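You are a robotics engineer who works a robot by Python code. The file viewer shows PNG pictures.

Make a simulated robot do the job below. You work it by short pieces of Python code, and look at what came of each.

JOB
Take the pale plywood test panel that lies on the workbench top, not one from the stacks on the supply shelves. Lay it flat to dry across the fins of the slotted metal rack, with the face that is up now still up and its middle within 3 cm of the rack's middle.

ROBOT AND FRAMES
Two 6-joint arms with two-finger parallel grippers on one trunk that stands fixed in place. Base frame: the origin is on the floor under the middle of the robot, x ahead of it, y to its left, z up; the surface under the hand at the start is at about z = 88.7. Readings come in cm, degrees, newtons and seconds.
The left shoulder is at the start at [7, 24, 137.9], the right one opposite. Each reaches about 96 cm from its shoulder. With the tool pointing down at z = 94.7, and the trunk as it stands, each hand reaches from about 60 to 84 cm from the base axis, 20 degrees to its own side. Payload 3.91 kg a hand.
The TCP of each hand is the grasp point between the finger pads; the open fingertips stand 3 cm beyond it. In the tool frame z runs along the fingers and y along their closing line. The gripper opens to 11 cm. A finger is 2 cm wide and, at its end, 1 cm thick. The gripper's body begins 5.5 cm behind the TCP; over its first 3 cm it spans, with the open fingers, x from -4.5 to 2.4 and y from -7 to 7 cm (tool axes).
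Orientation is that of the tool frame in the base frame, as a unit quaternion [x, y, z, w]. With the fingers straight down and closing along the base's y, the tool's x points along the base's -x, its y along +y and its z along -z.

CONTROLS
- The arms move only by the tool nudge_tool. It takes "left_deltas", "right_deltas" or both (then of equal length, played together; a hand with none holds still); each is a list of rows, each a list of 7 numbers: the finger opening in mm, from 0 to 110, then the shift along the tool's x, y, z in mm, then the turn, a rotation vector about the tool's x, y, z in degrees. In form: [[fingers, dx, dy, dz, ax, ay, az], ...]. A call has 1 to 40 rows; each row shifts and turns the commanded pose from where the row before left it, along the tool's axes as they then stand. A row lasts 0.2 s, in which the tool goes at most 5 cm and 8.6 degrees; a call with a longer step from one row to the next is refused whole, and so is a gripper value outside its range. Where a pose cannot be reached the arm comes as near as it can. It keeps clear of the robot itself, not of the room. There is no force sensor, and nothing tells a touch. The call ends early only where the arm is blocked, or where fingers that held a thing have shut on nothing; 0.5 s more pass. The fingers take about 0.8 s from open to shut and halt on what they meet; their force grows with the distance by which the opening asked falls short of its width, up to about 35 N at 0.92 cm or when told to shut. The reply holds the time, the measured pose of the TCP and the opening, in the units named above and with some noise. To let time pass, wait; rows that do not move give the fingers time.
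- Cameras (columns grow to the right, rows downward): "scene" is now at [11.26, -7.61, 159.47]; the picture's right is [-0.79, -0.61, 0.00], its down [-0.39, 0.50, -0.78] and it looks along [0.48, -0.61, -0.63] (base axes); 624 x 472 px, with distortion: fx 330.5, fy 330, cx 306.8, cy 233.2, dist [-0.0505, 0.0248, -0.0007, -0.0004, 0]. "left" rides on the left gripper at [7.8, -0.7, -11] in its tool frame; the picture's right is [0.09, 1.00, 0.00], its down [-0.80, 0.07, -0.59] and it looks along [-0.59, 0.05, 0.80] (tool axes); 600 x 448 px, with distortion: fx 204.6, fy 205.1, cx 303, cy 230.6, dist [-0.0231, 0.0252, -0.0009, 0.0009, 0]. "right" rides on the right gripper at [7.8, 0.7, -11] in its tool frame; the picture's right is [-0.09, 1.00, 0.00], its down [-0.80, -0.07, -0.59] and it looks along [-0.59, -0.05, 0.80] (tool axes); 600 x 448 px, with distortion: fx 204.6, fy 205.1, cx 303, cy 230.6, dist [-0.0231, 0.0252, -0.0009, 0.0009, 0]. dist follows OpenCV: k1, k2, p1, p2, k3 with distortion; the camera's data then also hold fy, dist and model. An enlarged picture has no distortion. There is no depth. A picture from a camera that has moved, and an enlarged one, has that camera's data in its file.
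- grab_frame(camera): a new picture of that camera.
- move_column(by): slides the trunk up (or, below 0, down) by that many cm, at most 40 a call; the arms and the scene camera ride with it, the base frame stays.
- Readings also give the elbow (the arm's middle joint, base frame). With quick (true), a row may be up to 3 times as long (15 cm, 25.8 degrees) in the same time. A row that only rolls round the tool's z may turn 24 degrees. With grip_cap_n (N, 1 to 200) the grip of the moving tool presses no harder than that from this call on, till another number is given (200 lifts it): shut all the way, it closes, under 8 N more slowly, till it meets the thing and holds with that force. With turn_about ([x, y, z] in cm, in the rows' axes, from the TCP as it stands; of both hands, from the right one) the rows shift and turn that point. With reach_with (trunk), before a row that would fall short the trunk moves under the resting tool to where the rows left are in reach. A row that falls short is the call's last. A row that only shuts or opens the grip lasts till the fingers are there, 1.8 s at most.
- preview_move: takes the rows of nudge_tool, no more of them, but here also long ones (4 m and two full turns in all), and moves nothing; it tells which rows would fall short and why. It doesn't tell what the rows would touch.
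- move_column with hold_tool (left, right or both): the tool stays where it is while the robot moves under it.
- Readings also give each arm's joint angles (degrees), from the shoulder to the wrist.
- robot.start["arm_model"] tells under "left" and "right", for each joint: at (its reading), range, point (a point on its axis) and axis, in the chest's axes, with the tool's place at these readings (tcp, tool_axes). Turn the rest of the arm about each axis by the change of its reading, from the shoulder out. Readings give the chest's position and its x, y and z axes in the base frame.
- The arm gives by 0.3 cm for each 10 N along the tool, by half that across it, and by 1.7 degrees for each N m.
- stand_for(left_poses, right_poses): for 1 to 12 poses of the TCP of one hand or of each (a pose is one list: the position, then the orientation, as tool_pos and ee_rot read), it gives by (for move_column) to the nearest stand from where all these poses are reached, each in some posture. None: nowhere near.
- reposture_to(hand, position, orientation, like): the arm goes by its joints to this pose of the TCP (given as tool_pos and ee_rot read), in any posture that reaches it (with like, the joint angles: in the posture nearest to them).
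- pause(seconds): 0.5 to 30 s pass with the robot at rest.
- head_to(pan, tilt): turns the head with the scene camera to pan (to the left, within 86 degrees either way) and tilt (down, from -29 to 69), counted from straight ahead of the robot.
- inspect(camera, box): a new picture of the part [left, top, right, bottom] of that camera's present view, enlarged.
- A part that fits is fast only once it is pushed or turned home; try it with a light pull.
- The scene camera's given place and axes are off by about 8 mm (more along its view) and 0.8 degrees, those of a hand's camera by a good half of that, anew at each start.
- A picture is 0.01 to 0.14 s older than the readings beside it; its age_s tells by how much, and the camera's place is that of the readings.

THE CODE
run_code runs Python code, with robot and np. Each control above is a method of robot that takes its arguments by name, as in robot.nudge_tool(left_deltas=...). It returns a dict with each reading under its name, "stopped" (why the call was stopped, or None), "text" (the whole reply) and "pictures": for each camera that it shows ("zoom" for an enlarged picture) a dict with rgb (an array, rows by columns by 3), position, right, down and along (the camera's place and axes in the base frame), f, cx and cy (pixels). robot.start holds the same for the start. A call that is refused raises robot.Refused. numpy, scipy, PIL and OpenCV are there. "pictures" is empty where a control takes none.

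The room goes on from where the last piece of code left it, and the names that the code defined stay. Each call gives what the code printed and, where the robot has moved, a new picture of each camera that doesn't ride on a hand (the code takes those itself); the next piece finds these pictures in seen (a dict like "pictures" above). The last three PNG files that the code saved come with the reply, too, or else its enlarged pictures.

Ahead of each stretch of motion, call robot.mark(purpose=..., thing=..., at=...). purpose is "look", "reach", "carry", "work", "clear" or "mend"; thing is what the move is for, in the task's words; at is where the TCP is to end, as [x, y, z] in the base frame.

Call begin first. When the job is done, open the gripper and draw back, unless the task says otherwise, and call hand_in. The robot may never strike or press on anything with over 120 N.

Request:
begin()

```text
The code runs in /workdir/runs/start0.
time: 0.0
left_tool_pos: [72.33, 23.89, 94.68]
left_ee_rot: [0.0, 1.0, 0.001, -0.001]
left_finger_gap: 10.97
left_joint angles: [42.8, 0.0, 0.0, 57.9, 0.0, -100.6, 0.0]
left_elbow: [36.25, 23.98, 109.38]
right_tool_pos: [43.43, -46.4, 113.71]
right_ee_rot: [0.0, 1.0, 0.0, 0.0]
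right_finger_gap: 11.02
right_joint angles: [-26.6, 117.8, 0.0, 119.2, 100.2, -53.4, 32.6]
right_elbow: [17.46, -60.41, 154.07]
trunk travel left (down, up): [-87.4, 6.6]
chest position: [0.42, -0.2, 137.96]
chest axes: [[1.0, 0.0, -0.0031], [0.0, 1.0, 0.0013], [0.0031, -0.0013, 1.0]]
head pan, tilt: [-52.1, 38.9]
at 0 s; pictures: scene
```

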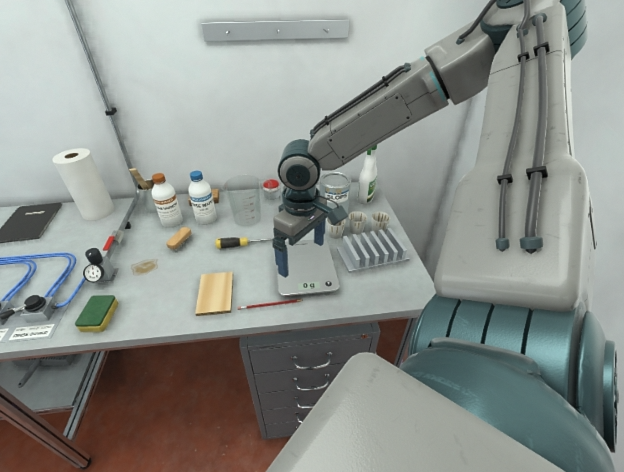

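```python
from PIL import Image
import json
print(robot.start.keys())
print(robot.start['arm_model'])
s=robot.start['pictures']['scene']
print({k:v for k,v in s.items() if k!='rgb'})
z1=robot.inspect(camera='scene',box=[170,240,290,330])
z2=robot.inspect(camera='scene',box=[315,200,435,290])
r=robot.grab_frame(camera='right')
print(r['text'])
print({k:v for k,v in r['pictures']['right'].items() if k!='rgb'})
Image.fromarray(z1['pictures']['zoom']['rgb']).save('z1.png')
Image.fromarray(z2['pictures']['zoom']['rgb']).save('z2.png')
Image.fromarray(r['pictures']['right']['rgb']).save('r.png')
print({k:v for k,v in z1['pictures']['zoom'].items() if k!='rgb'})
```

```text
dict_keys(['stopped', 'text', 'time', 'left_tool_pos', 'left_ee_rot', 'left_finger_gap', 'left_joint angles', 'left_elbow', 'right_tool_pos', 'right_ee_rot', 'right_finger_gap', 'right_joint angles', 'right_elbow', 'trunk travel left (down, up)', 'chest position', 'chest axes', 'head pan, tilt', 'pictures', 'arm_model'])
{'left': {'at': [42.84, 0.04, 0.0, 57.91, 0.05, -100.64, 0.01], 'range': [[-66.0, 170.0], [-23.0, 147.0], [0.0, 0.0], [2.0, 144.0], [-164.0, 164.0], [-115.0, 115.0], [-172.0, 172.0]], 'point': [[6.57, 16.76, 0.07], [6.57, 24.18, 0.06], [14.96, 24.18, -8.93], [36.01, 24.17, -28.55], [47.7, 24.18, -28.33], [71.73, 24.19, -23.69], [71.76, 24.18, -29.19]], 'axis': [[0.0, -1.0, 0.0013], [0.7311, 0.0009, 0.6822], [0.0, 0.0, 0.0], [0.0005, -1.0, 0.0008], [-0.9818, -0.0006, -0.1897], [0.0003, -1.0, 0.0017], [-0.0051, 0.0017, 1.0]], 'slides': [False, False, False, False, False, False, False], 'tcp': [71.83, 24.16, -42.69], 'tool_axes': [[-1.0, -0.0004, -0.0051], [-0.0004, 1.0, -0.0017], [0.0051, -0.0017, -1.0]]}, 'right': {'at': [-26.64, 117.78, 0.0, 119.25, 100.24, -53.4, 32.59], 'range': [[-66.0,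 170.0], [-23.0, 147.0], [0.0, 0.0], [2.0, 144.0], [-164.0, 164.0], [-115.0, 115.0], [-172.0, 172.0]], 'point': [[6.57, -16.4, 0.11], [6.57, -23.82, 0.12], [9.13, -34.7, 5.27], [16.88, -60.07, 16.39], [25.94, -56.65, 9.85], [42.58, -46.08, -4.68], [42.61, -46.09, -10.18]], 'axis': [[0.0, -1.0, 0.0013], [-0.8952, 0.0006, 0.4456], [0.0, 0.0, 0.0], [0.3942, 0.4671, 0.7914], [0.6796, 0.4315, -0.5932], [0.5387, -0.8425, 0.0043], [0.0055, -0.0016, -1.0]], 'slides': [False, False, False, False, False, False, False], 'tcp': [42.68, -46.11, -23.68], 'tool_axes': [[-1.0, -0.0001, -0.0055], [-0.0001, 1.0, -0.0016], [0.0055, -0.0016, -1.0]]}}
{'position': array([ 11.26,  -7.61, 159.47]), 'right': array([-0.7891, -0.6143,  0.0016]), 'down': array([-0.3879,  0.4961, -0.7768]), 'along': array([ 0.4764, -0.6136, -0.6297]), 'f': 330.5, 'cx': 306.8, 'cy': 233.2, 'fy': 330.0, 'dist': array([-0.0505,  0.0248, -0.0007, -0.0004,  0.    ]), 'model': 'radial', 'age_s': 0.102}
taken
{'position': array([ 35.71, -45.73, 124.78]), 'right': array([0.0875, 0.9961, 0.0019]), 'down': array([ 0.8003, -0.0714,  0.5952]), 'along': array([ 0.5931, -0.0505, -0.8035]), 'f': 204.6, 'cx': 303.0, 'cy': 230.6, 'fy': 205.1, 'dist': array([-0.0231,  0.0252, -0.0009,  0.0009,  0.    ]), 'model': 'radial', 'age_s': 0.093}
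{'position': array([ 11.26,  -7.61, 159.47]), 'right': array([-0.7891, -0.6143,  0.0016]), 'down': array([-0.3879,  0.4961, -0.7768]), 'along': array([ 0.4764, -0.6136, -0.6297]), 'f': 1696.6, 'cx': 710.3, 'cy': -33.9, 'age_s': 0.102}
at 0 s; pictures: z1.png, z2.png, r.png
```

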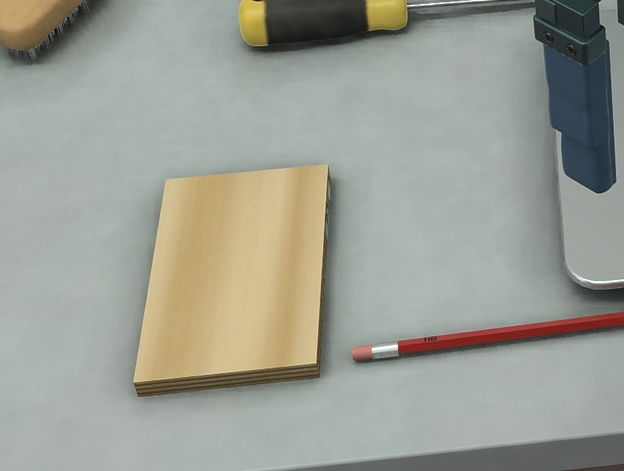

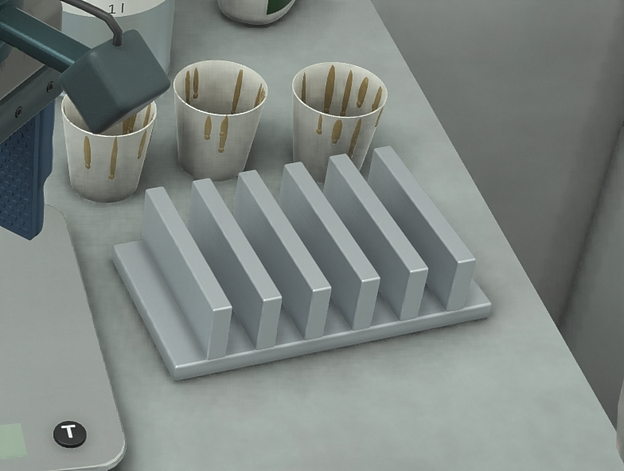

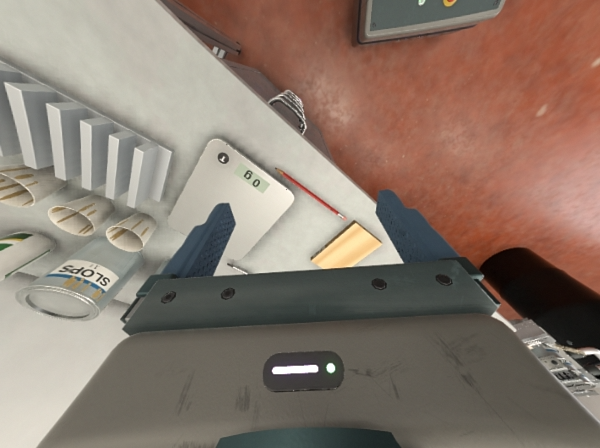

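```python
import cv2
from scipy.spatial.transform import Rotation as R
def ray(p,u,v):
    fx=p['f']; fy=p.get('fy',fx)
    if 'dist' in p:
        K=np.array([[fx,0,p['cx']],[0,fy,p['cy']],[0,0,1]])
        x,y=cv2.undistortPoints(np.array([[[u,v]]],float),K,np.array(p['dist'],float))[0,0]
    else:
        x=(u-p['cx'])/fx;y=(v-p['cy'])/fy
    d=np.array(p['along'])+x*np.array(p['right'])+y*np.array(p['down'])
    return np.array(p['position'],float),d/np.linalg.norm(d)
def onz(p,u,v,z):
    o,d=ray(p,u,v);return o+d*(z-o[2])/d[2]
def tri(*obs):
    A=np.zeros((3,3));b=np.zeros(3);rs=[]
    for p,u,v in obs:
        o,d=ray(p,u,v);M=np.eye(3)-np.outer(d,d);A+=M;b+=M@o;rs.append((o,M))
    x=np.linalg.solve(A,b)
    return x,[round(float(np.linalg.norm(M@(x-o))),2) for o,M in rs]
def proj(p,X):
    d=np.array(X,float)-p['position']
    x=d@p['right']/(d@p['along']);y=d@p['down']/(d@p['along'])
    if 'dist' in p:
        k1,k2,p1,p2,k3=p['dist'];r2=x*x+y*y
        x,y=x*(1+k1*r2+k2*r2*r2)+2*p1*x*y+p2*(r2+2*x*x),y*(1+k1*r2+k2*r2*r2)+p1*(r2+2*y*y)+2*p2*x*y
    return np.array([p['f']*x+p['cx'],p.get('fy',p['f'])*y+p['cy']])
np.set_printoptions(precision=2,suppress=True)
Z1=z1['pictures']['zoom'];Z2=z2['pictures']['zoom'];R0=r['pictures']['right']
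print('panel top')
for uv in [(166,179),(328.5,164.5),(319,364),(134,383)]:
    print(onz(Z1,*uv,89.9))
print('bottom',onz(Z1,138,396.5,88.7),onz(Z1,320,377,88.7))
print('rack base')
for uv in [(176,380),(491,316)]: print(onz(Z2,*uv,88.7))
Z3=robot.inspect(camera='right',box=[265,160,405,280])['pictures']['zoom']
Z4=robot.inspect(camera='right',box=[0,50,200,230])['pictures']['zoom']
Image.fromarray(Z3['rgb']).save('z3.png');Image.fromarray(Z4['rgb']).save('z4.png')
L0=robot.grab_frame(camera='left')['pictures']['left']
Image.fromarray(L0['rgb']).save('l.png')
```

```text
panel top
[ 76.35 -41.48  89.9 ]
[ 69.99 -47.89  89.9 ]
[ 59.86 -38.06  89.9 ]
[ 66.26 -31.59  89.9 ]
bottom [ 66.36 -31.61  88.7 ] [ 60.04 -38.07  88.7 ]
rack base
[ 43.36 -69.45  88.7 ]
[ 31.32 -85.57  88.7 ]
at 0 s; pictures: z3.png, z4.png, l.png
```

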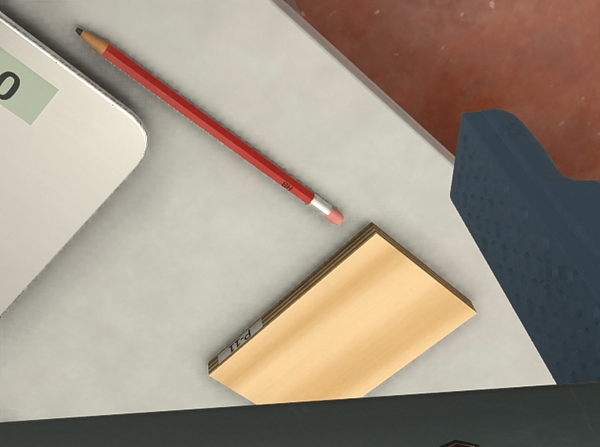

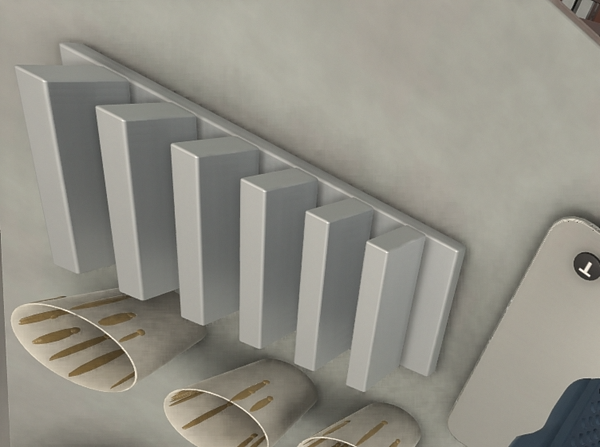

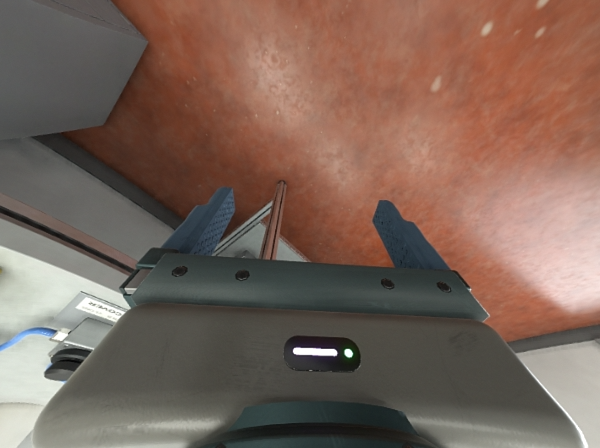

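```python
for n,a,b in [('NR',(319,364),(378,233)),('NL',(134,383),(476,311)),('FR',(328.5,164.5),(209,375)),('NRb',(320,377),(372,222)),('pencil',(353,354),(342,221))]:
    print(n,*tri((Z1,*a),(Z3,*b)))
for n,a,b in [('1NL',(213,310),(387,252)),('1NR',(231,307),(366,242)),('1FL',(145,190),(364,391)),('1FR',(163,187),(346,384)),
              ('6NL',(458,262),(47,83)),('6NR',(475,259),(15,66)),('6FL',(373,149),(78,273)),('6FR',(390,147),(54,262)),
              ('bNL',(174,368),(465,246)),('bNR',(492,305),(60,44)),('bFL',(112,246),(428,376))]:
    print(n,*tri((Z2,*a),(Z4,*b)))
S=robot.grab_frame(camera='scene')['pictures']['scene']
Image.fromarray(S['rgb']).resize((1248,944),Image.LANCZOS).save('s.png')
```

```text
NR [ 58.85 -37.33  91.72] [0.22, 0.22]
NL [ 65.37 -31.18  91.18] [0.1, 0.1]
FR [ 68.45 -46.8   91.87] [0.1, 0.1]
NRb [ 59.06 -37.36  90.43] [0.18, 0.18]
pencil [ 58.45 -39.09  91.  ] [0.19, 0.19]
1NL [ 41.88 -69.4   94.91] [0.33, 0.33]
1NR [ 41.35 -70.53  94.59] [0.31, 0.31]
1FL [ 50.92 -76.77  94.04] [0.25, 0.25]
1FR [ 50.95 -79.05  92.74] [0.26, 0.26]
6NL [ 33.08 -82.2   94.11] [0.29, 0.29]
6NR [ 32.36 -82.83  94.31] [0.27, 0.27]
6FL [ 41.81 -88.97  94.05] [0.15, 0.15]
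6FR [ 41.1  -89.89  93.97] [0.15, 0.15]
bNL [ 42.25 -66.09  92.91] [0.42, 0.42]
bNR [ 31.22 -84.56  90.1 ] [0.26, 0.26]
bFL [ 50.92 -73.25  92.16] [0.29, 0.29]
at 0 s; pictures: s.png
```

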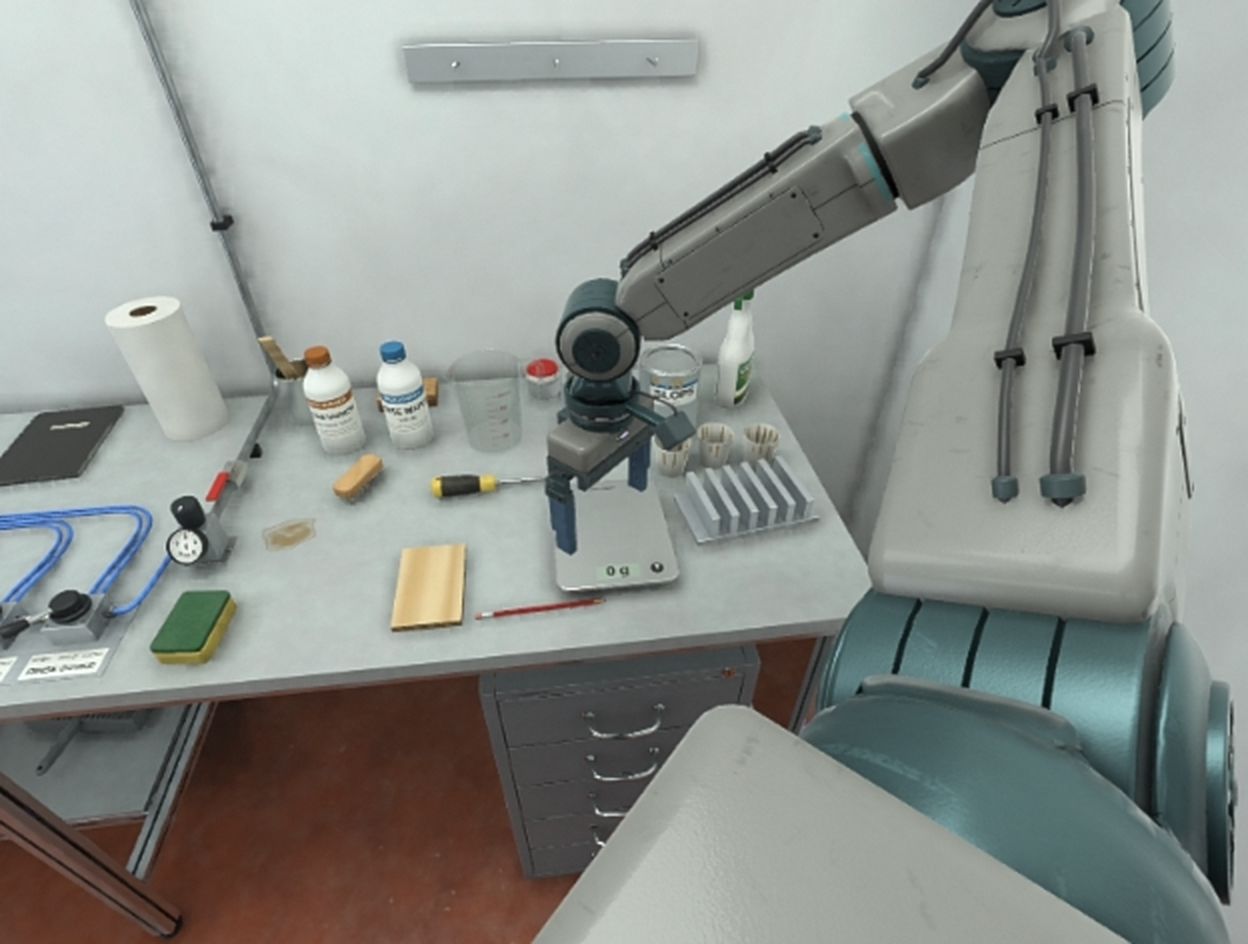

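```python
for uv in [(378,233),(476,311),(209,375)]: print(onz(Z3,*uv,89.9))
print(onz(Z3,372,222,88.7))
def down(yaw): return R.from_euler('z',yaw,degrees=True)*R.from_quat([0,1,0,0])
def rows_from(poses,p0,r0,grip):
    rows=[];p=np.array(p0,float);r=r0
    for i,(pn,rn) in enumerate(poses):
        g=grip[i] if hasattr(grip,'__len__') else grip
        d=r.inv().apply(np.array(pn)-p)*10
        a=(r.inv()*rn).as_rotvec(degrees=True)
        rows.append([float(g)]+[float(x) for x in d]+[float(x) for x in a]);p=np.array(pn,float);r=rn
    return rows
def ease(t): return 0.5-0.5*np.cos(np.pi*t)
def bez(P,t):
    P=[np.array(p,float) for p in P]
    while len(P)>1: P=[a*(1-t)+b*t for a,b in zip(P[:-1],P[1:])]
    return P[0]
def path(P,r0,r1,n,rot=(0,1)):
    ts=np.linspace(0,1,400);pts=np.array([bez(P,t) for t in ts])
    L=np.r_[0,np.cumsum(np.linalg.norm(np.diff(pts,axis=0),axis=1))];L/=L[-1]
    rv=(r0.inv()*r1).as_rotvec();out=[]
    for i in range(1,n+1):
        s=ease(i/n);p=np.array([np.interp(s,L,pts[:,k]) for k in range(3)])
        q=ease(np.clip((i/n-rot[0])/(rot[1]-rot[0]),0,1))
        out.append((p,r0*R.from_rotvec(rv*q)))
    return out
st=robot.start
p0=np.array(st['right_tool_pos']);r0=R.from_quat(st['right_ee_rot'])
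poses=[([67.8,-39.4,99],down(-44.5)),([67.8,-39.4,92],down(-44.5)),([67.8,-39.4,102],down(-44.5)),([41.8,-79.8,105],down(-128.2)),([41.8,-79.8,97],down(-128.2)),([41.8,-79.8,110],down(-128.2))]
print(robot.preview_move(right_deltas=rows_from(poses,p0,r0,110))['text'])
M=st['arm_model']['right']
def fk(q):
    T=np.eye(4);pts=[]
    for i in range(7):
        a=np.array(M['axis'][i]);pt=np.array(M['point'][i])
        pts.append((T@np.r_[pt,1])[:3])
        if np.linalg.norm(a)<.5: continue
        Rm=R.from_rotvec(a/np.linalg.norm(a)*np.radians(q[i]-M['at'][i])).as_matrix()
        Ti=np.eye(4);Ti[:3,:3]=Rm;Ti[:3,3]=pt-Rm@pt;T=T@Ti
    C=np.array(st['chest axes']).T;c=np.array(st['chest position'])
    return c+C@(T@np.r_[M['tcp'],1])[:3],C@T[:3,:3]@np.array(M['tool_axes']).T,[c+C@p for p in pts]
from scipy.optimize import least_squares
def ik(p,r,q0):
    def f(q):
        a,b,_=fk(q);return np.r_[a-p,30*(R.from_matrix(b).inv()*r).as_rotvec(),q[2]]
    return least_squares(f,q0).x
q=np.array(M['at']);pp,rr=p0,r0
for p,r_ in poses:
    for a,b in path([pp,p],rr,r_,8): q=ik(a,b,q)
    pp,rr=p,r_
    print(p,q,'elbow',fk(q)[2][3])
```

```text
[ 60.41 -36.83  89.9 ]
[ 66.64 -30.6   89.9 ]
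[ 70.56 -46.89  89.9 ]
[ 60.46 -36.92  88.7 ]
right hand would fall short: row 1, 2, 3, 4, 5 (row 1: joint 2 at its end (1 is at the shoulder); short by 16.7 cm and 25.0 degrees; another posture of the arm reaches the last pose; with reach_with the robot looks for a place from which the rows are in reach)
[67.8, -39.4, 99] [-75.25 164.01  -0.    68.83 173.07 -35.58  34.66] elbow [ 45.62 -35.31 146.13]
[67.8, -39.4, 92] [-84.58 165.14   0.    61.4  177.51 -33.87  31.77] elbow [ 46.63 -34.53 139.78]
[67.8, -39.4, 102] [-71.5  163.59   0.    71.22 171.41 -36.89  35.79] elbow [ 44.93 -35.59 148.61]
[41.8, -79.8, 105] [-48.02 106.47   0.    64.74 127.3  -53.75  97.71] elbow [ 16.97 -63.34 144.32]
[41.8, -79.8, 97] [-72.54 115.48   0.    57.96 156.25 -42.27  82.79] elbow [ 24.43 -61.03 141.42]
[41.8, -79.8, 110] [-31.2  100.47   0.    67.32 112.2  -65.29 103.53] elbow [ 12.57 -64.34 143.37]
at 0 s; pictures: scene
```

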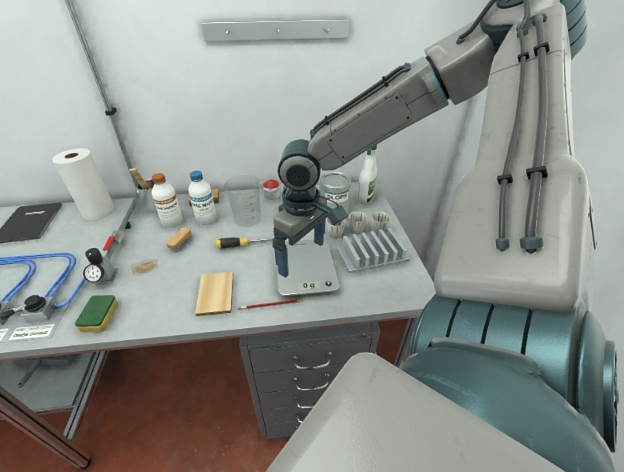

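```python
rng=np.array(M['range'])
def allik(p,r,n=60):
    rs=np.random.RandomState(0);sol=[]
    for _ in range(n):
        q=ik(np.array(p,float),r,rs.uniform(rng[:,0],rng[:,1]));q=(q+180)%360-180
        a,b,_=fk(q)
        if np.linalg.norm(a-p)<.05 and (R.from_matrix(b).inv()*r).magnitude()<.01 and np.all(q>=rng[:,0]-.1) and np.all(q<=rng[:,1]+.1) and not any(np.abs(q-s).max()<1 for s in sol): sol.append(q)
    return sol
for p,r_ in [([66,-38,110],down(-44.5)),([68.2,-39.2,104],down(-44.5)),([68.2,-39.2,92],down(-44.5)),([41.8,-79.8,97],down(-128.2)),([41.8,-79.8,105],down(-128.2)),([41.8,-79.8,97],down(-38.2)),([41.8,-79.8,97],down(51.8))]:
    print(p)
    for q in allik(p,r_,30): print('   ',q,'elbow',fk(q)[2][3])
def P7(p,r): return list(map(float,p))+list(map(float,r.as_quat()))
print(robot.stand_for(right_poses=[P7(p,r_) for p,r_ in poses]))
for n,uv in [('bottle1',(171,222)),('bottle2',(205,219)),('beaker',(247,219)),('slops',(335,215)),('spray',(366,200)),('scaleNL',(279,295)),('scaleNR',(339,291)),('table corner',(440,305)),('brush',(179,243)),('gauge',(100,280)),('wallcorner',(385,183))]:
    print(n,onz(S,*uv,88.7))
```

```text
[66, -38, 110]
[68.2, -39.2, 104]
    [  41.87   16.26    0.     71.68   13.21 -114.15   38.96] elbow [ 34.75 -35.51 110.06]
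[68.2, -39.2, 92]
    [ 37.3   14.53   0.    60.39  11.64 -98.42  37.3 ] elbow [ 32.63 -34.31 107.67]
[41.8, -79.8, 97]
    [   7.87   64.51    0.     57.97 -115.9    83.69  -80.6 ] elbow [ 11.39 -61.03 120.83]
    [  7.88  64.51   0.    57.96  64.11 -83.69  99.4 ] elbow [ 11.39 -61.03 120.83]
[41.8, -79.8, 105]
    [   4.11   73.53    0.     64.76 -106.67   86.8   -75.98] elbow [  9.82 -63.34 126.58]
    [  4.12  73.53   0.    64.75  73.33 -86.81 104.01] elbow [  9.82 -63.34 126.59]
    [-48.02 106.47   0.    64.74 127.3  -53.75  97.71] elbow [ 16.97 -63.34 144.32]
    [-48.01 106.46   0.    64.76 -52.72  53.74 -82.27] elbow [ 16.97 -63.34 144.32]
[41.8, -79.8, 97]
    [   7.9    64.5     0.     57.96 -115.92   83.7  -170.61] elbow [ 11.4  -61.03 120.83]
    [  7.91  64.5    0.    57.95  64.08 -83.7    9.39] elbow [ 11.4  -61.03 120.83]
[41.8, -79.8, 97]
    [   7.89   64.5     0.     57.97 -115.91   83.69   99.41] elbow [ 11.39 -61.03 120.83]
    [  7.9   64.5    0.    57.96  64.09 -83.7  -80.6 ] elbow [ 11.4  -61.03 120.83]
{'stopped': None, 'text': 'by: 0.0', 'by': 0.0, 'pictures': {}}
bottle1 [106.92 -51.7   88.7 ]
bottle2 [ 98.7  -60.39  88.7 ]
beaker [ 86.72 -69.73  88.7 ]
slops [ 63.18 -91.25  88.7 ]
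spray [  59.27 -106.98   88.7 ]
scaleNL [ 54.15 -50.37  88.7 ]
scaleNR [ 41.86 -61.8   88.7 ]
table corner [ 17.42 -74.38  88.7 ]
brush [ 94.84 -46.54  88.7 ]
gauge [ 99.11 -22.    88.7 ]
wallcorner [  59.5  -123.35   88.7 ]
at 0 s; pictures: scene
```

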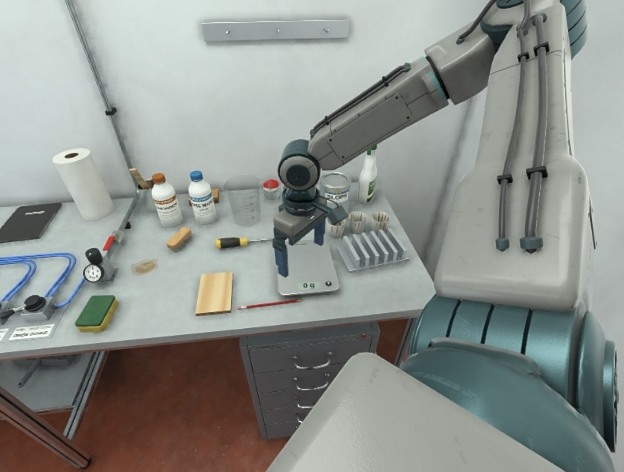

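```python
pre=np.array([68.3,-39.2,102.0]);rg=down(-44.7)
qg=ik(pre,rg,[41,16,0,70,13,-112,39]);print(qg)
q0=np.array(M['at'])
for t in np.linspace(0,1,11):
    a,b,pts=fk(q0*(1-t)+qg*t);print(round(t,1),a,b[:,2],pts[3])
q=qg
for a,b in path([[68.3,-39.2,92],[68.3,-39.2,108],[60,-60,102],[41.8,-79.8,107],[41.8,-79.8,101]],rg,down(-128.2),14,(0.15,1)):
    q=ik(a,b,q);print(a,q)
```

```text
[  40.94   15.98   -0.     70.05   12.92 -111.6    38.9 ]
0.0 [ 43.03 -46.28 114.09] [ 0. -0. -1.] [ 17.35 -60.29 154.22]
0.1 [ 45.79 -51.44 115.04] [ 0.13 -0.04 -0.99] [ 13.09 -63.1  149.01]
0.2 [ 47.76 -56.27 115.14] [ 0.22 -0.08 -0.97] [ 10.14 -64.68 142.74]
0.3 [ 49.23 -60.29 114.17] [ 0.28 -0.13 -0.95] [  8.76 -64.97 135.85]
0.4 [ 50.6  -63.02 112.12] [ 0.3  -0.16 -0.94] [  9.05 -63.98 128.87]
0.5 [ 52.28 -64.03 109.26] [ 0.29 -0.17 -0.94] [ 10.98 -61.73 122.31]
0.6 [ 54.56 -63.02 106.05] [ 0.26 -0.15 -0.95] [ 14.34 -58.29 116.66]
0.7 [ 57.53 -59.88 103.13] [ 0.21 -0.12 -0.97] [ 18.82 -53.78 112.34]
0.8 [ 61.08 -54.67 101.14] [ 0.15 -0.08 -0.99] [ 23.97 -48.32 109.64]
0.9 [ 64.83 -47.65 100.65] [ 0.08 -0.03 -1.  ] [ 29.32 -42.1  108.71]
1.0 [ 68.3 -39.2 102. ] [-0. -0. -1.] [ 34.33 -35.31 109.56]
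[ 68.29 -39.22  92.7 ] [ 37.59  14.62  -0.    60.99  11.69 -99.31  37.57]
[ 68.19 -39.47  94.74] [  37.94   15.22   -0.     63.52   12.23 -102.19   37.82]
[ 67.65 -40.69  97.76] [  38.31   17.07   -0.     67.21   13.89 -106.32   39.06]
[ 66.21 -43.69 100.61] [  37.92   21.13    0.     71.04   17.61 -110.01   42.68]
[ 63.9  -48.07 102.43] [  36.28   27.08    0.     74.     23.27 -111.78   48.58]
[ 61.01 -53.11 103.45] [  33.56   34.18   -0.     75.77   30.2  -111.49   56.4 ]
[ 57.76 -58.37 103.98] [  29.92   41.84   -0.     76.26   37.79 -109.34   65.35]
[ 54.33 -63.54 104.22] [  25.5    49.51   -0.     75.47   45.47 -105.66   74.47]
[ 50.92 -68.35 104.26] [  20.52   56.61   -0.     73.57   52.8  -100.98   82.89]
[ 47.75 -72.58 104.11] [ 15.34  62.61  -0.    70.85  59.42 -96.    89.98]
[ 45.01 -76.03 103.71] [ 10.57  67.04   0.    67.75  64.88 -91.41  95.36]
[ 42.94 -78.5  102.93] [  7.03  69.49  -0.    64.75  68.47 -87.85  98.94]
[ 41.9  -79.69 101.68] [  5.72  69.57  -0.    62.48  69.21 -85.87 101.02]
[ 41.8 -79.8 101. ] [  5.86  68.93  -0.    61.8   68.62 -85.47 101.94]
at 0 s; pictures: none, as the robot has not moved
```

```python
robot.mark(purpose='reach',thing='pale plywood test panel',at=[68.3,-39.2,92.0])
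o=robot.reposture_to(hand='right',position=[float(x) for x in pre],orientation=[float(x) for x in rg.as_quat()],like=[float(x) for x in np.round(qg,1)+0.0])
print(o['text'])
R1=robot.grab_frame(camera='right')['pictures']['right']
Image.fromarray(R1['rgb']).resize((1200,896),Image.LANCZOS).save('r.png')
```

```text
time: 5.4
left_tool_pos: [72.34, 23.92, 94.67]
left_ee_rot: [0.0, 1.0, 0.001, -0.001]
left_finger_gap: 10.97
left_joint angles: [42.8, 0.0, 0.0, 58.2, -0.1, -100.9, 0.0]
left_elbow: [36.37, 24.09, 109.29]
right_tool_pos: [68.32, -39.14, 102.0]
right_ee_rot: [0.38, 0.925, 0.001, -0.002]
right_finger_gap: 11.02
right_joint angles: [40.6, 16.2, 0.0, 71.5, 13.4, -112.6, 39.3]
right_elbow: [34.17, -35.43, 109.27]
trunk travel left (down, up): [-87.4, 6.6]
chest position: [0.43, -0.12, 137.84]
chest axes: [[1.0, 0.0, -0.0038], [0.0, 1.0, 0.0006], [0.0038, -0.0006, 1.0]]
head pan, tilt: [-52.1, 38.9]
at 5 s; pictures: scene, r.png
```

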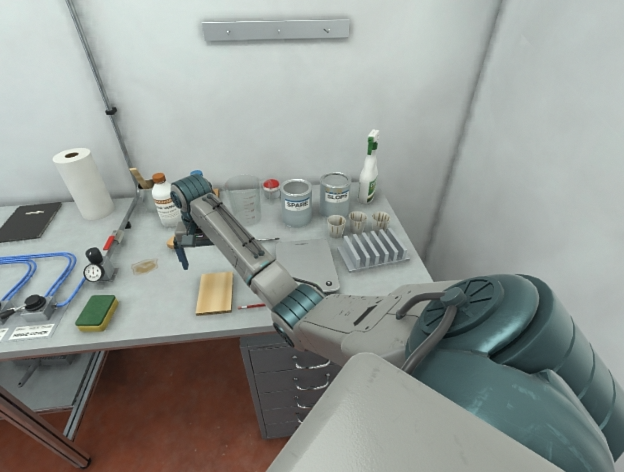

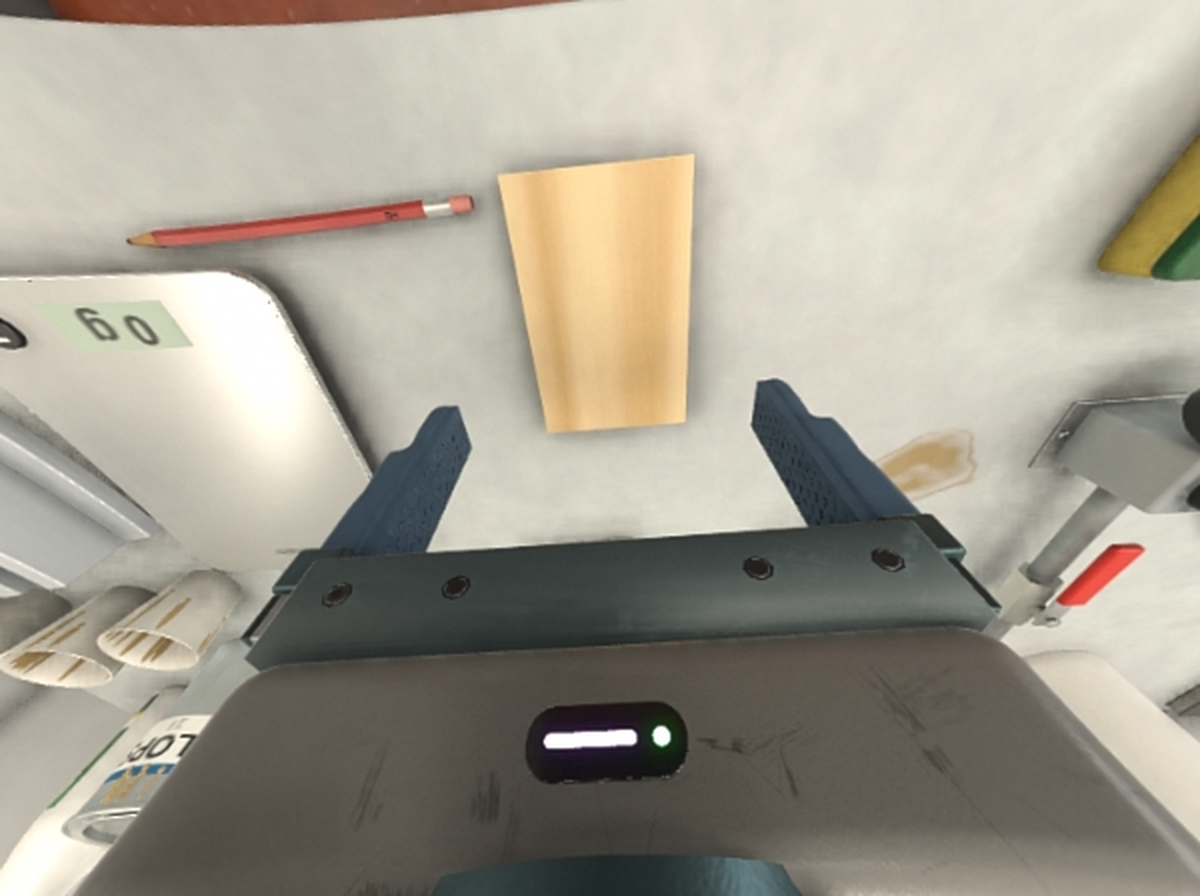

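```python
c1={'NR':(498.5,175),'NL':(694,154),'FL':(685.5,422),'FR':(547.5,432.5)}
c1={k:((v[0]+.5)/2-.5,(v[1]+.5)/2-.5) for k,v in c1.items()}
c3={'NR':(378,233),'NL':(476,311),'FR':(209,375)}
cs={'NR':(319,364),'NL':(134,383),'FR':(328.5,164.5),'FL':(166,179)}
for k in c1:
    print(k,onz(R1,*c1[k],89.9),'scene',tri((R1,*c1[k]),(Z1,*cs[k])),'hand',tri((R1,*c1[k]),(Z3,*c3[k])) if k in c3 else '')
Z5=robot.inspect(camera='right',box=[195,65,415,229])['pictures']['zoom']
Image.fromarray(Z5['rgb']).resize((Z5['rgb'].shape[1]*2,Z5['rgb'].shape[0]*2),Image.LANCZOS).save('z5.png')
pt=np.array(o['right_tool_pos']);rt=R.from_quat(o['right_ee_rot'])
for y in(-5.5,5.5):
    for x in (-1,1): print(x,y,proj(Z5,pt+rt.apply([x,y,3]))*2)
```

```text
NR [ 59.8  -36.93  89.9 ] scene (array([ 59.68, -37.37,  90.29]), [0.52, 0.52]) hand (array([ 59.93, -36.92,  90.52]), [0.09, 0.09])
NL [ 66.17 -30.54  89.9 ] scene (array([ 65.83, -30.98,  90.8 ]), [0.4, 0.4]) hand (array([ 66.15, -30.71,  90.41]), [0.12, 0.12])
FL [ 76.18 -40.48  89.9 ] scene (array([ 75.28, -40.45,  91.22]), [0.41, 0.41]) hand 
FR [ 69.73 -46.99  89.9 ] scene (array([ 69.78, -47.41,  89.95]), [0.39, 0.39]) hand (array([ 69.65, -46.74,  90.62]), [0.18, 0.18])
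-1 -5.5 [236.44 838.22]
1 -5.5 [196.8  719.37]
-1 5.5 [975.87 781.49]
1 5.5 [993.21 653.58]
at 5 s; pictures: z5.png
```

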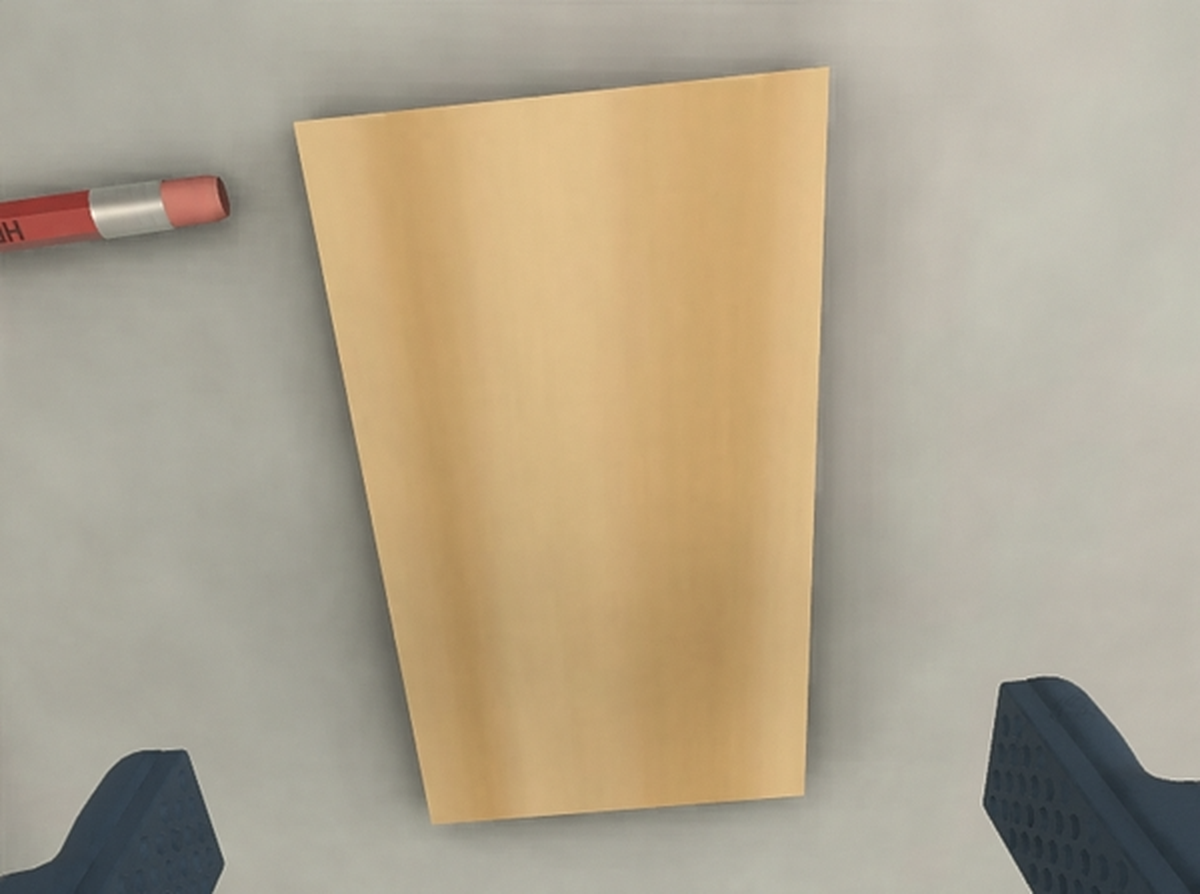

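```python
def corr(p,e):
    q=dict(p);A=np.array([p['right'],p['down'],p['along']]).T
    q['position']=np.array(p['position'])+A@e[:3]
    B=A@R.from_rotvec(np.radians(e[3:6])).as_matrix()
    q['right'],q['down'],q['along']=B.T
    return q
h=lambda u,v:((u+.5)/2-.5,(v+.5)/2-.5)
obs={ # name: [(cam kind, picture, uv, sigma)]
'NR':[('s',Z1,cs['NR'],1.5),('h',Z3,c3['NR'],1.5),('h',Z5,h(294,122),1)],
'NL':[('s',Z1,cs['NL'],1.5),('h',Z3,c3['NL'],1.5),('h',Z5,h(829,67),1)],
'FR':[('s',Z1,cs['FR'],1.5),('h',Z3,c3['FR'],1.5),('h',Z5,h(431,824),1)],
'FL':[('s',Z1,cs['FL'],1.5),('h',Z5,h(804,795),1)],
'NRb':[('s',Z1,(320,377),1.5),('h',Z3,(372,222),1.5)],
'ptip':[('h',Z3,(77,30),1.5),('h',R1,h(127,241),.7)],
}
for n,a,b in [('1NL',(213,310),(387,252)),('1NR',(231,307),(366,242)),('1FL',(145,190),(364,391)),
              ('6NL',(458,262),(47,83)),('6NR',(475,259),(15,66)),('6FL',(373,149),(78,273)),('6FR',(390,147),(54,262))]:
    obs[n]=[('s',Z2,a,2.5),('h',Z4,b,2.5)]
tips=[((-1,-5.5,3),h(224,864)),((1,-5.5,3),h(187,751)),((-1,5.5,3),h(984,805)),((1,5.5,3),h(1002,683))]
def BA(obs,tipw=1.0):
    names=list(obs);X0=np.array([tri(*[(p,*uv) for _,p,uv,_ in obs[n]])[0] for n in names])
    def f(v):
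        es,eh=v[:6],v[6:12];X=dict(zip(names,v[12:].reshape(-1,3)))
        res=list(es/[.5,.5,.9,.5,.5,.5])+list(eh/[.3,.3,.5,.3,.3,.3])
        for n in names:
            for k,p,uv,sg in obs[n]: res+=list((proj(corr(p,es if k=='s' else eh),X[n])-uv)/sg)
        for t,uv in tips: res+=list(tipw*(proj(corr(Z5,eh),pt+rt.apply(t))-uv)/2.5)
        zs=np.array([X[n][2] for n in ('NR','NL','FR','FL')]);res+=list((zs-zs.mean())/.03)
        zs=np.array([X[n][2] for n in names if n[0].isdigit()]);res+=list((zs-zs.mean())/.05)
        res+=list((X['NRb'][:2]-X['NR'][:2])/.03)
        return np.array(res)
    sol=least_squares(f,np.r_[np.zeros(12),X0.ravel()]);v=sol.x
    print('cost',sol.cost,'scene',v[:6],'hand',v[6:12])
    return v[:6],v[6:12],dict(zip(names,v[12:].reshape(-1,3)))
for w in (0,1):
    es,eh,X=BA(obs,w)
    for n in X: print(n,X[n])
    C=np.mean([X[n] for n in ('NR','NL','FR','FL')],axis=0);d=X['FR']+X['FL']-X['NR']-X['NL']
    print('centre',C,'yaw',np.degrees(np.arctan2(d[1],d[0])),np.linalg.norm(d)/2,np.linalg.norm(X['NR']-X['NL']))
```

```text
cost 7.321872834189916 scene [-0.67  0.08 -0.7  -0.28 -0.03  0.03] hand [-0.01 -0.06 -0.03  0.27  0.41 -0.1 ]
NR [ 59.81 -36.72  90.24]
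NL [ 66.1  -30.37  90.23]
FR [ 69.72 -46.53  90.25]
FL [ 76.   -40.14  90.24]
NRb [ 59.81 -36.72  89.17]
ptip [ 47.48 -51.3   89.68]
1NL [ 42.02 -69.08  94.47]
1NR [ 41.38 -69.93  94.47]
1FL [ 50.63 -75.52  94.47]
6NL [ 33.12 -81.    94.47]
6NR [ 32.41 -81.88  94.47]
6FL [ 41.66 -87.55  94.47]
6FR [ 40.95 -88.36  94.47]
centre [ 67.91 -38.44  90.24] yaw -44.644470902458956 13.928050831808953 8.94119150323275
cost 9.881011548050427 scene [-0.61  0.23 -0.33 -0.43 -0.04  0.03] hand [-0.12 -0.33  0.36  0.35  0.5  -0.06]
NR [ 59.76 -36.76  89.77]
NL [ 66.04 -30.4   89.76]
FR [ 69.66 -46.54  89.78]
FL [ 75.94 -40.16  89.77]
NRb [ 59.76 -36.76  88.71]
ptip [ 47.44 -51.33  89.18]
1NL [ 42.02 -69.17  93.88]
1NR [ 41.38 -70.03  93.88]
1FL [ 50.63 -75.6   93.88]
6NL [ 33.11 -81.11  93.88]
6NR [ 32.4  -81.98  93.88]
6FL [ 41.66 -87.63  93.89]
6FR [ 40.94 -88.44  93.89]
centre [ 67.85 -38.47  89.77] yaw -44.63824715749941 13.910333078657098 8.937377296935038
at 5 s; pictures: none, as the robot has not moved
```

```python
G=np.array([67.87,-38.5,91.92])
robot.mark(purpose='reach',thing='pale plywood test panel',at=G.tolist())
o=robot.nudge_tool(right_deltas=rows_from(path([pre,[G[0],G[1],98],G],rg,rg,7),pre,rg,110))
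print(o['text'])
Z6=robot.inspect(camera='right',box=[140,50,460,290])['pictures']['zoom']
Image.fromarray(Z6['rgb']).resize((1200,900),Image.LANCZOS).save('z6.png')
Z7=robot.inspect(camera='scene',box=[160,235,280,325])['pictures']['zoom']
Image.fromarray(Z7['rgb']).save('z7.png');print(Z6['rgb'].shape)
```

```text
time: 7.2
left_tool_pos: [72.35, 23.93, 94.67]
left_ee_rot: [0.0, 1.0, 0.001, -0.001]
left_finger_gap: 10.97
left_joint angles: [42.8, 0.0, 0.0, 58.2, -0.1, -100.9, 0.0]
left_elbow: [36.37, 24.09, 109.29]
right_tool_pos: [67.98, -38.4, 92.1]
right_ee_rot: [0.38, 0.925, 0.001, -0.002]
right_finger_gap: 11.02
right_joint angles: [36.1, 14.1, 0.0, 63.4, 11.7, -100.1, 38.4]
right_elbow: [32.07, -34.23, 106.96]
right joints allow a turn about the tool's z of: [130.0, -210.0]
trunk travel left (down, up): [-87.4, 6.6]
chest position: [0.43, -0.1, 137.84]
chest axes: [[1.0, 0.0, -0.0038], [0.0, 1.0, 0.0005], [0.0038, -0.0005, 1.0]]
head pan, tilt: [-52.1, 38.9]
(447, 600, 3)
at 7 s; pictures: scene, z6.png, z7.png
```

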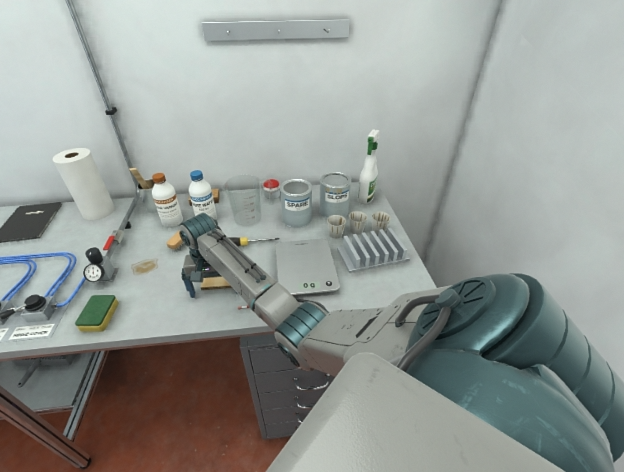

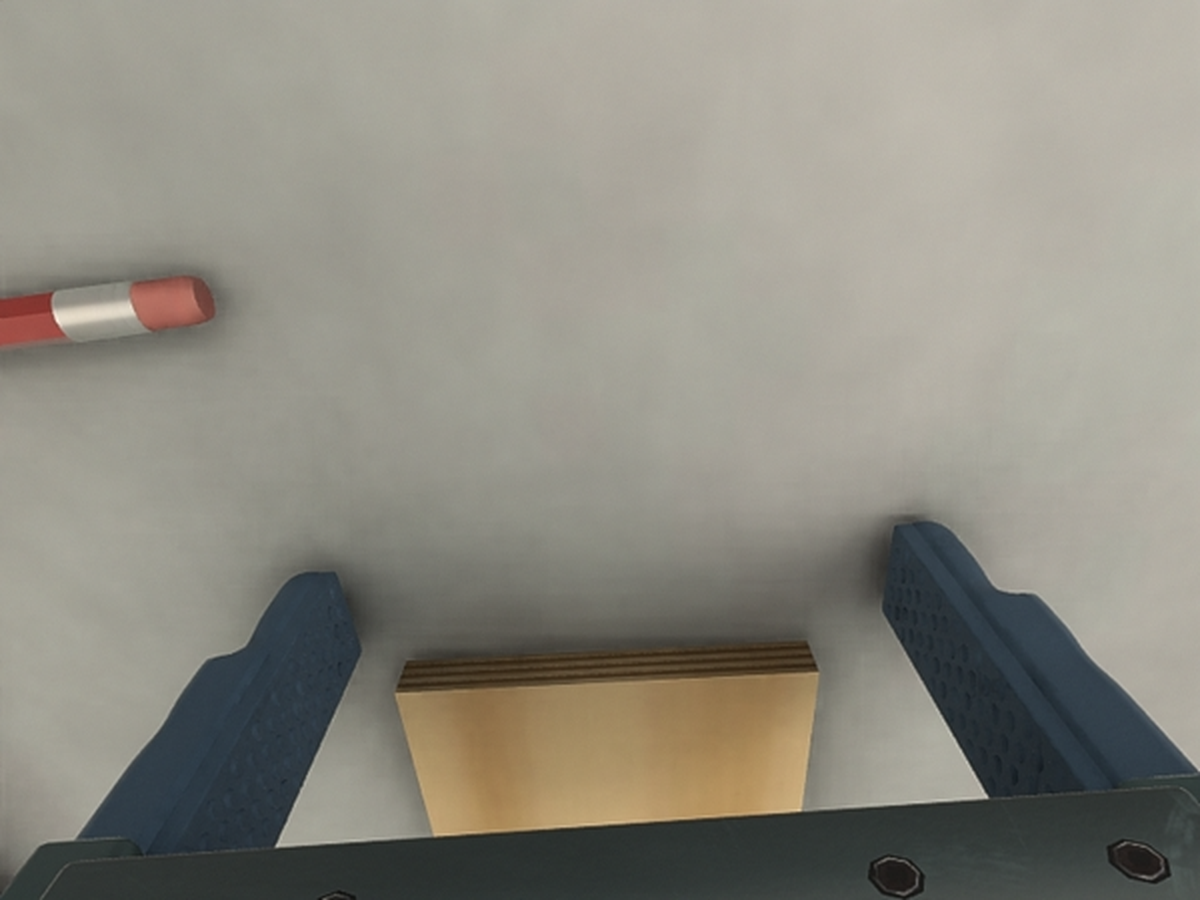

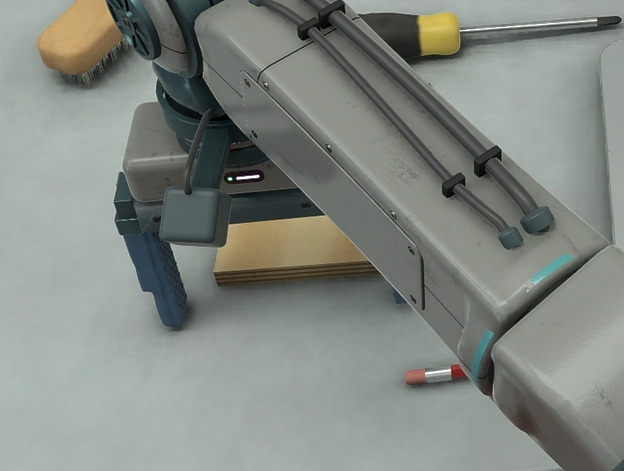

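```python
hh=lambda u,v:((u+.5)/2-.5,(v+.5)*447/900-.5)
Z6c=corr(Z6,eh);Z7c=corr(Z7,es)
a=onz(Z6c,*hh(396,692),89.8);b=onz(Z6c,*hh(818,672),89.8)
a2=onz(Z6c,*hh(433,835),89.8);b2=onz(Z6c,*hh(802,810),89.8)
print(a,b,np.linalg.norm(a-b),a2,b2)
print('bottom',onz(Z6c,*hh(406,661),88.7),onz(Z6c,*hh(807,641),88.7))
print('scene',onz(Z7c,215,272,89.8),onz(Z7c,218,286,88.7))
for d in (b-a,a2-a,b2-b): print(np.degrees(np.arctan2(d[1],d[0])))
R2=robot.grab_frame(camera='right')['pictures']['right']
Image.fromarray(R2['rgb']).resize((1200,896),Image.LANCZOS).save('r.png')
Z8=robot.inspect(camera='scene',box=[130,190,310,326])['pictures']['zoom']
Image.fromarray(Z8['rgb']).resize((1248,944),Image.LANCZOS).save('z8.png')
```

```text
[ 65.66 -42.65  89.8 ] [ 72.01 -36.59  89.8 ] 8.777748843161207 [ 68.61 -45.83  89.8 ] [ 74.81 -39.46  89.8 ]
bottom [ 65.63 -42.65  88.7 ] [ 71.99 -36.56  88.7 ]
scene [ 72.1 -36.8  89.8] [ 72.12 -36.75  88.7 ]
43.69840693544893
-47.131274804507456
-45.77594657546901
at 7 s; pictures: r.png, z8.png
```

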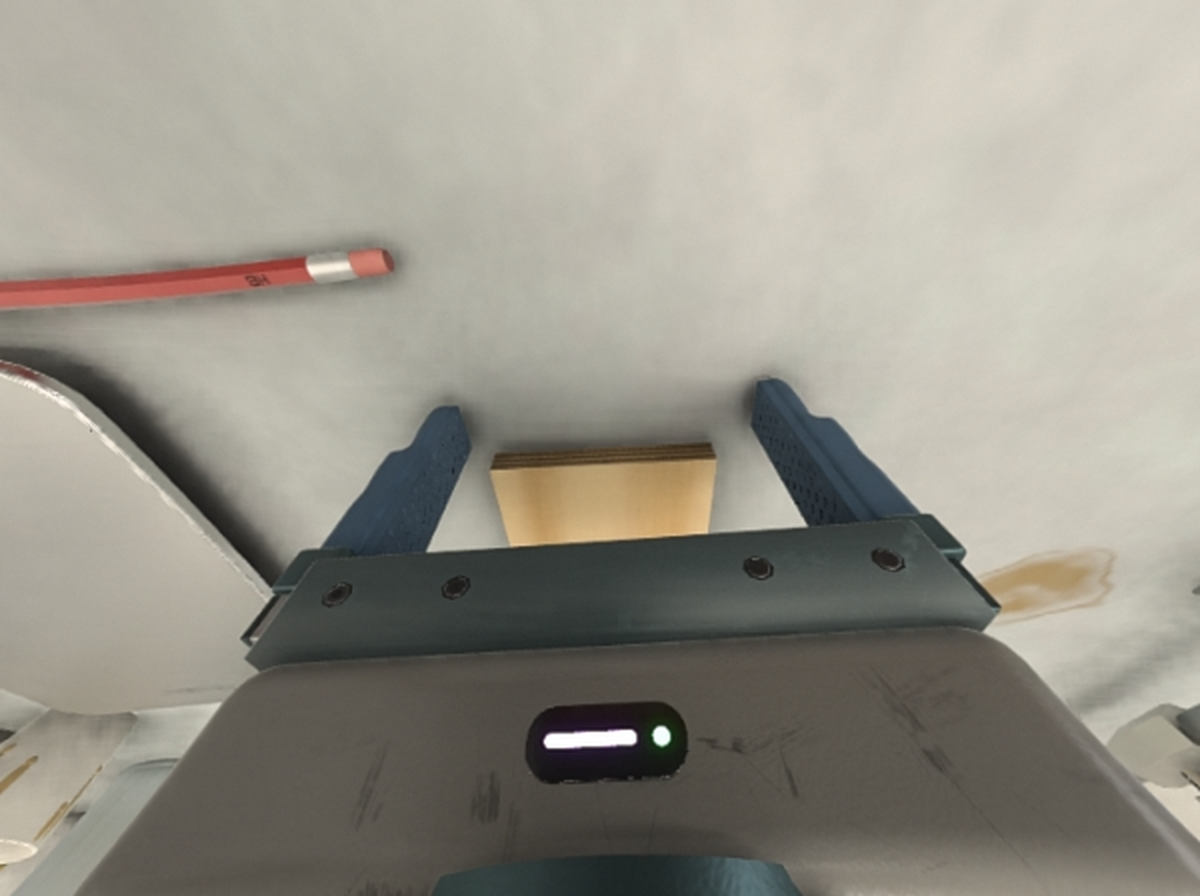

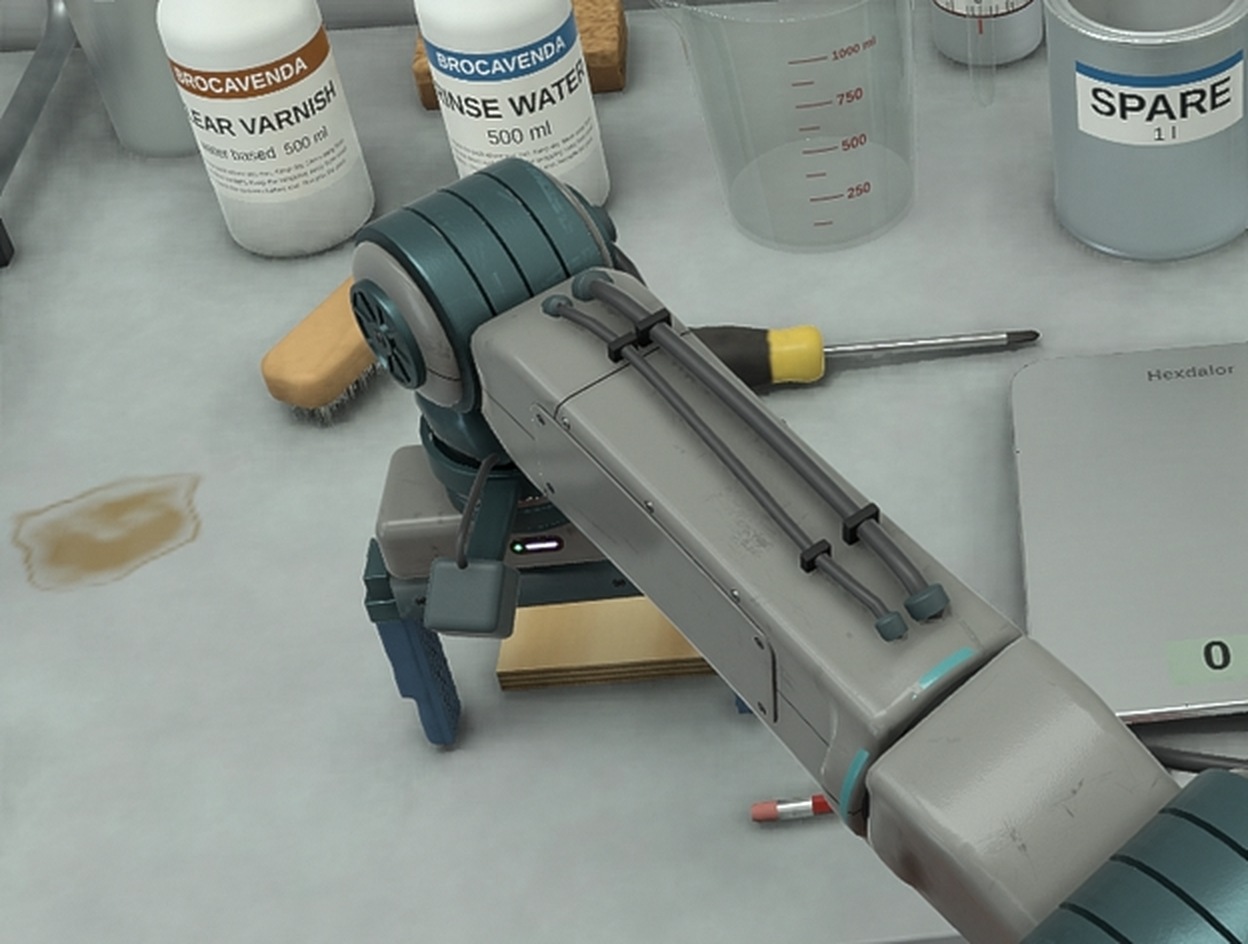

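```python
print(Z6['position'],R2['position'])
G2=np.array([73.72,-44.78,91.85]);rg2=down(-46.3)
robot.mark(purpose='mend',thing='pale plywood test panel',at=G2.tolist())
o=robot.nudge_tool(right_deltas=rows_from(path([G,G+[.7,-.8,2.0],G2+[-.7,.8,2.0],G2],rg,rg2,7),G,rg,110))
print(o['text'])
Z9=robot.inspect(camera='right',box=[140,50,460,290])['pictures']['zoom']
Image.fromarray(Z9['rgb']).resize((1200,900),Image.LANCZOS).save('z6.png')
Z10=robot.inspect(camera='scene',box=[160,225,280,315])['pictures']['zoom']
Image.fromarray(Z10['rgb']).save('z7.png')
```

```text
[ 62.9  -32.38 103.01] [ 62.9  -32.38 103.01]
time: 8.9
left_tool_pos: [72.35, 23.9, 94.67]
left_ee_rot: [0.0, 1.0, 0.001, -0.001]
left_finger_gap: 10.97
left_joint angles: [42.7, 0.0, 0.0, 58.3, -0.1, -101.0, 0.0]
left_elbow: [36.37, 24.09, 109.29]
right_tool_pos: [73.78, -44.91, 91.84]
right_ee_rot: [0.393, 0.92, 0.003, -0.002]
right_finger_gap: 11.02
right_joint angles: [50.6, 17.2, 0.0, 36.0, 11.1, -87.8, 32.5]
right_elbow: [38.42, -36.04, 114.35]
right joints allow a turn about the tool's z of: [140.0, -200.0]
trunk travel left (down, up): [-87.4, 6.6]
chest position: [0.47, -0.14, 137.84]
chest axes: [[1.0, 0.0, -0.0041], [0.0, 1.0, 0.0008], [0.0041, -0.0008, 1.0]]
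head pan, tilt: [-52.1, 38.9]
at 9 s; pictures: scene, z6.png, z7.png
```

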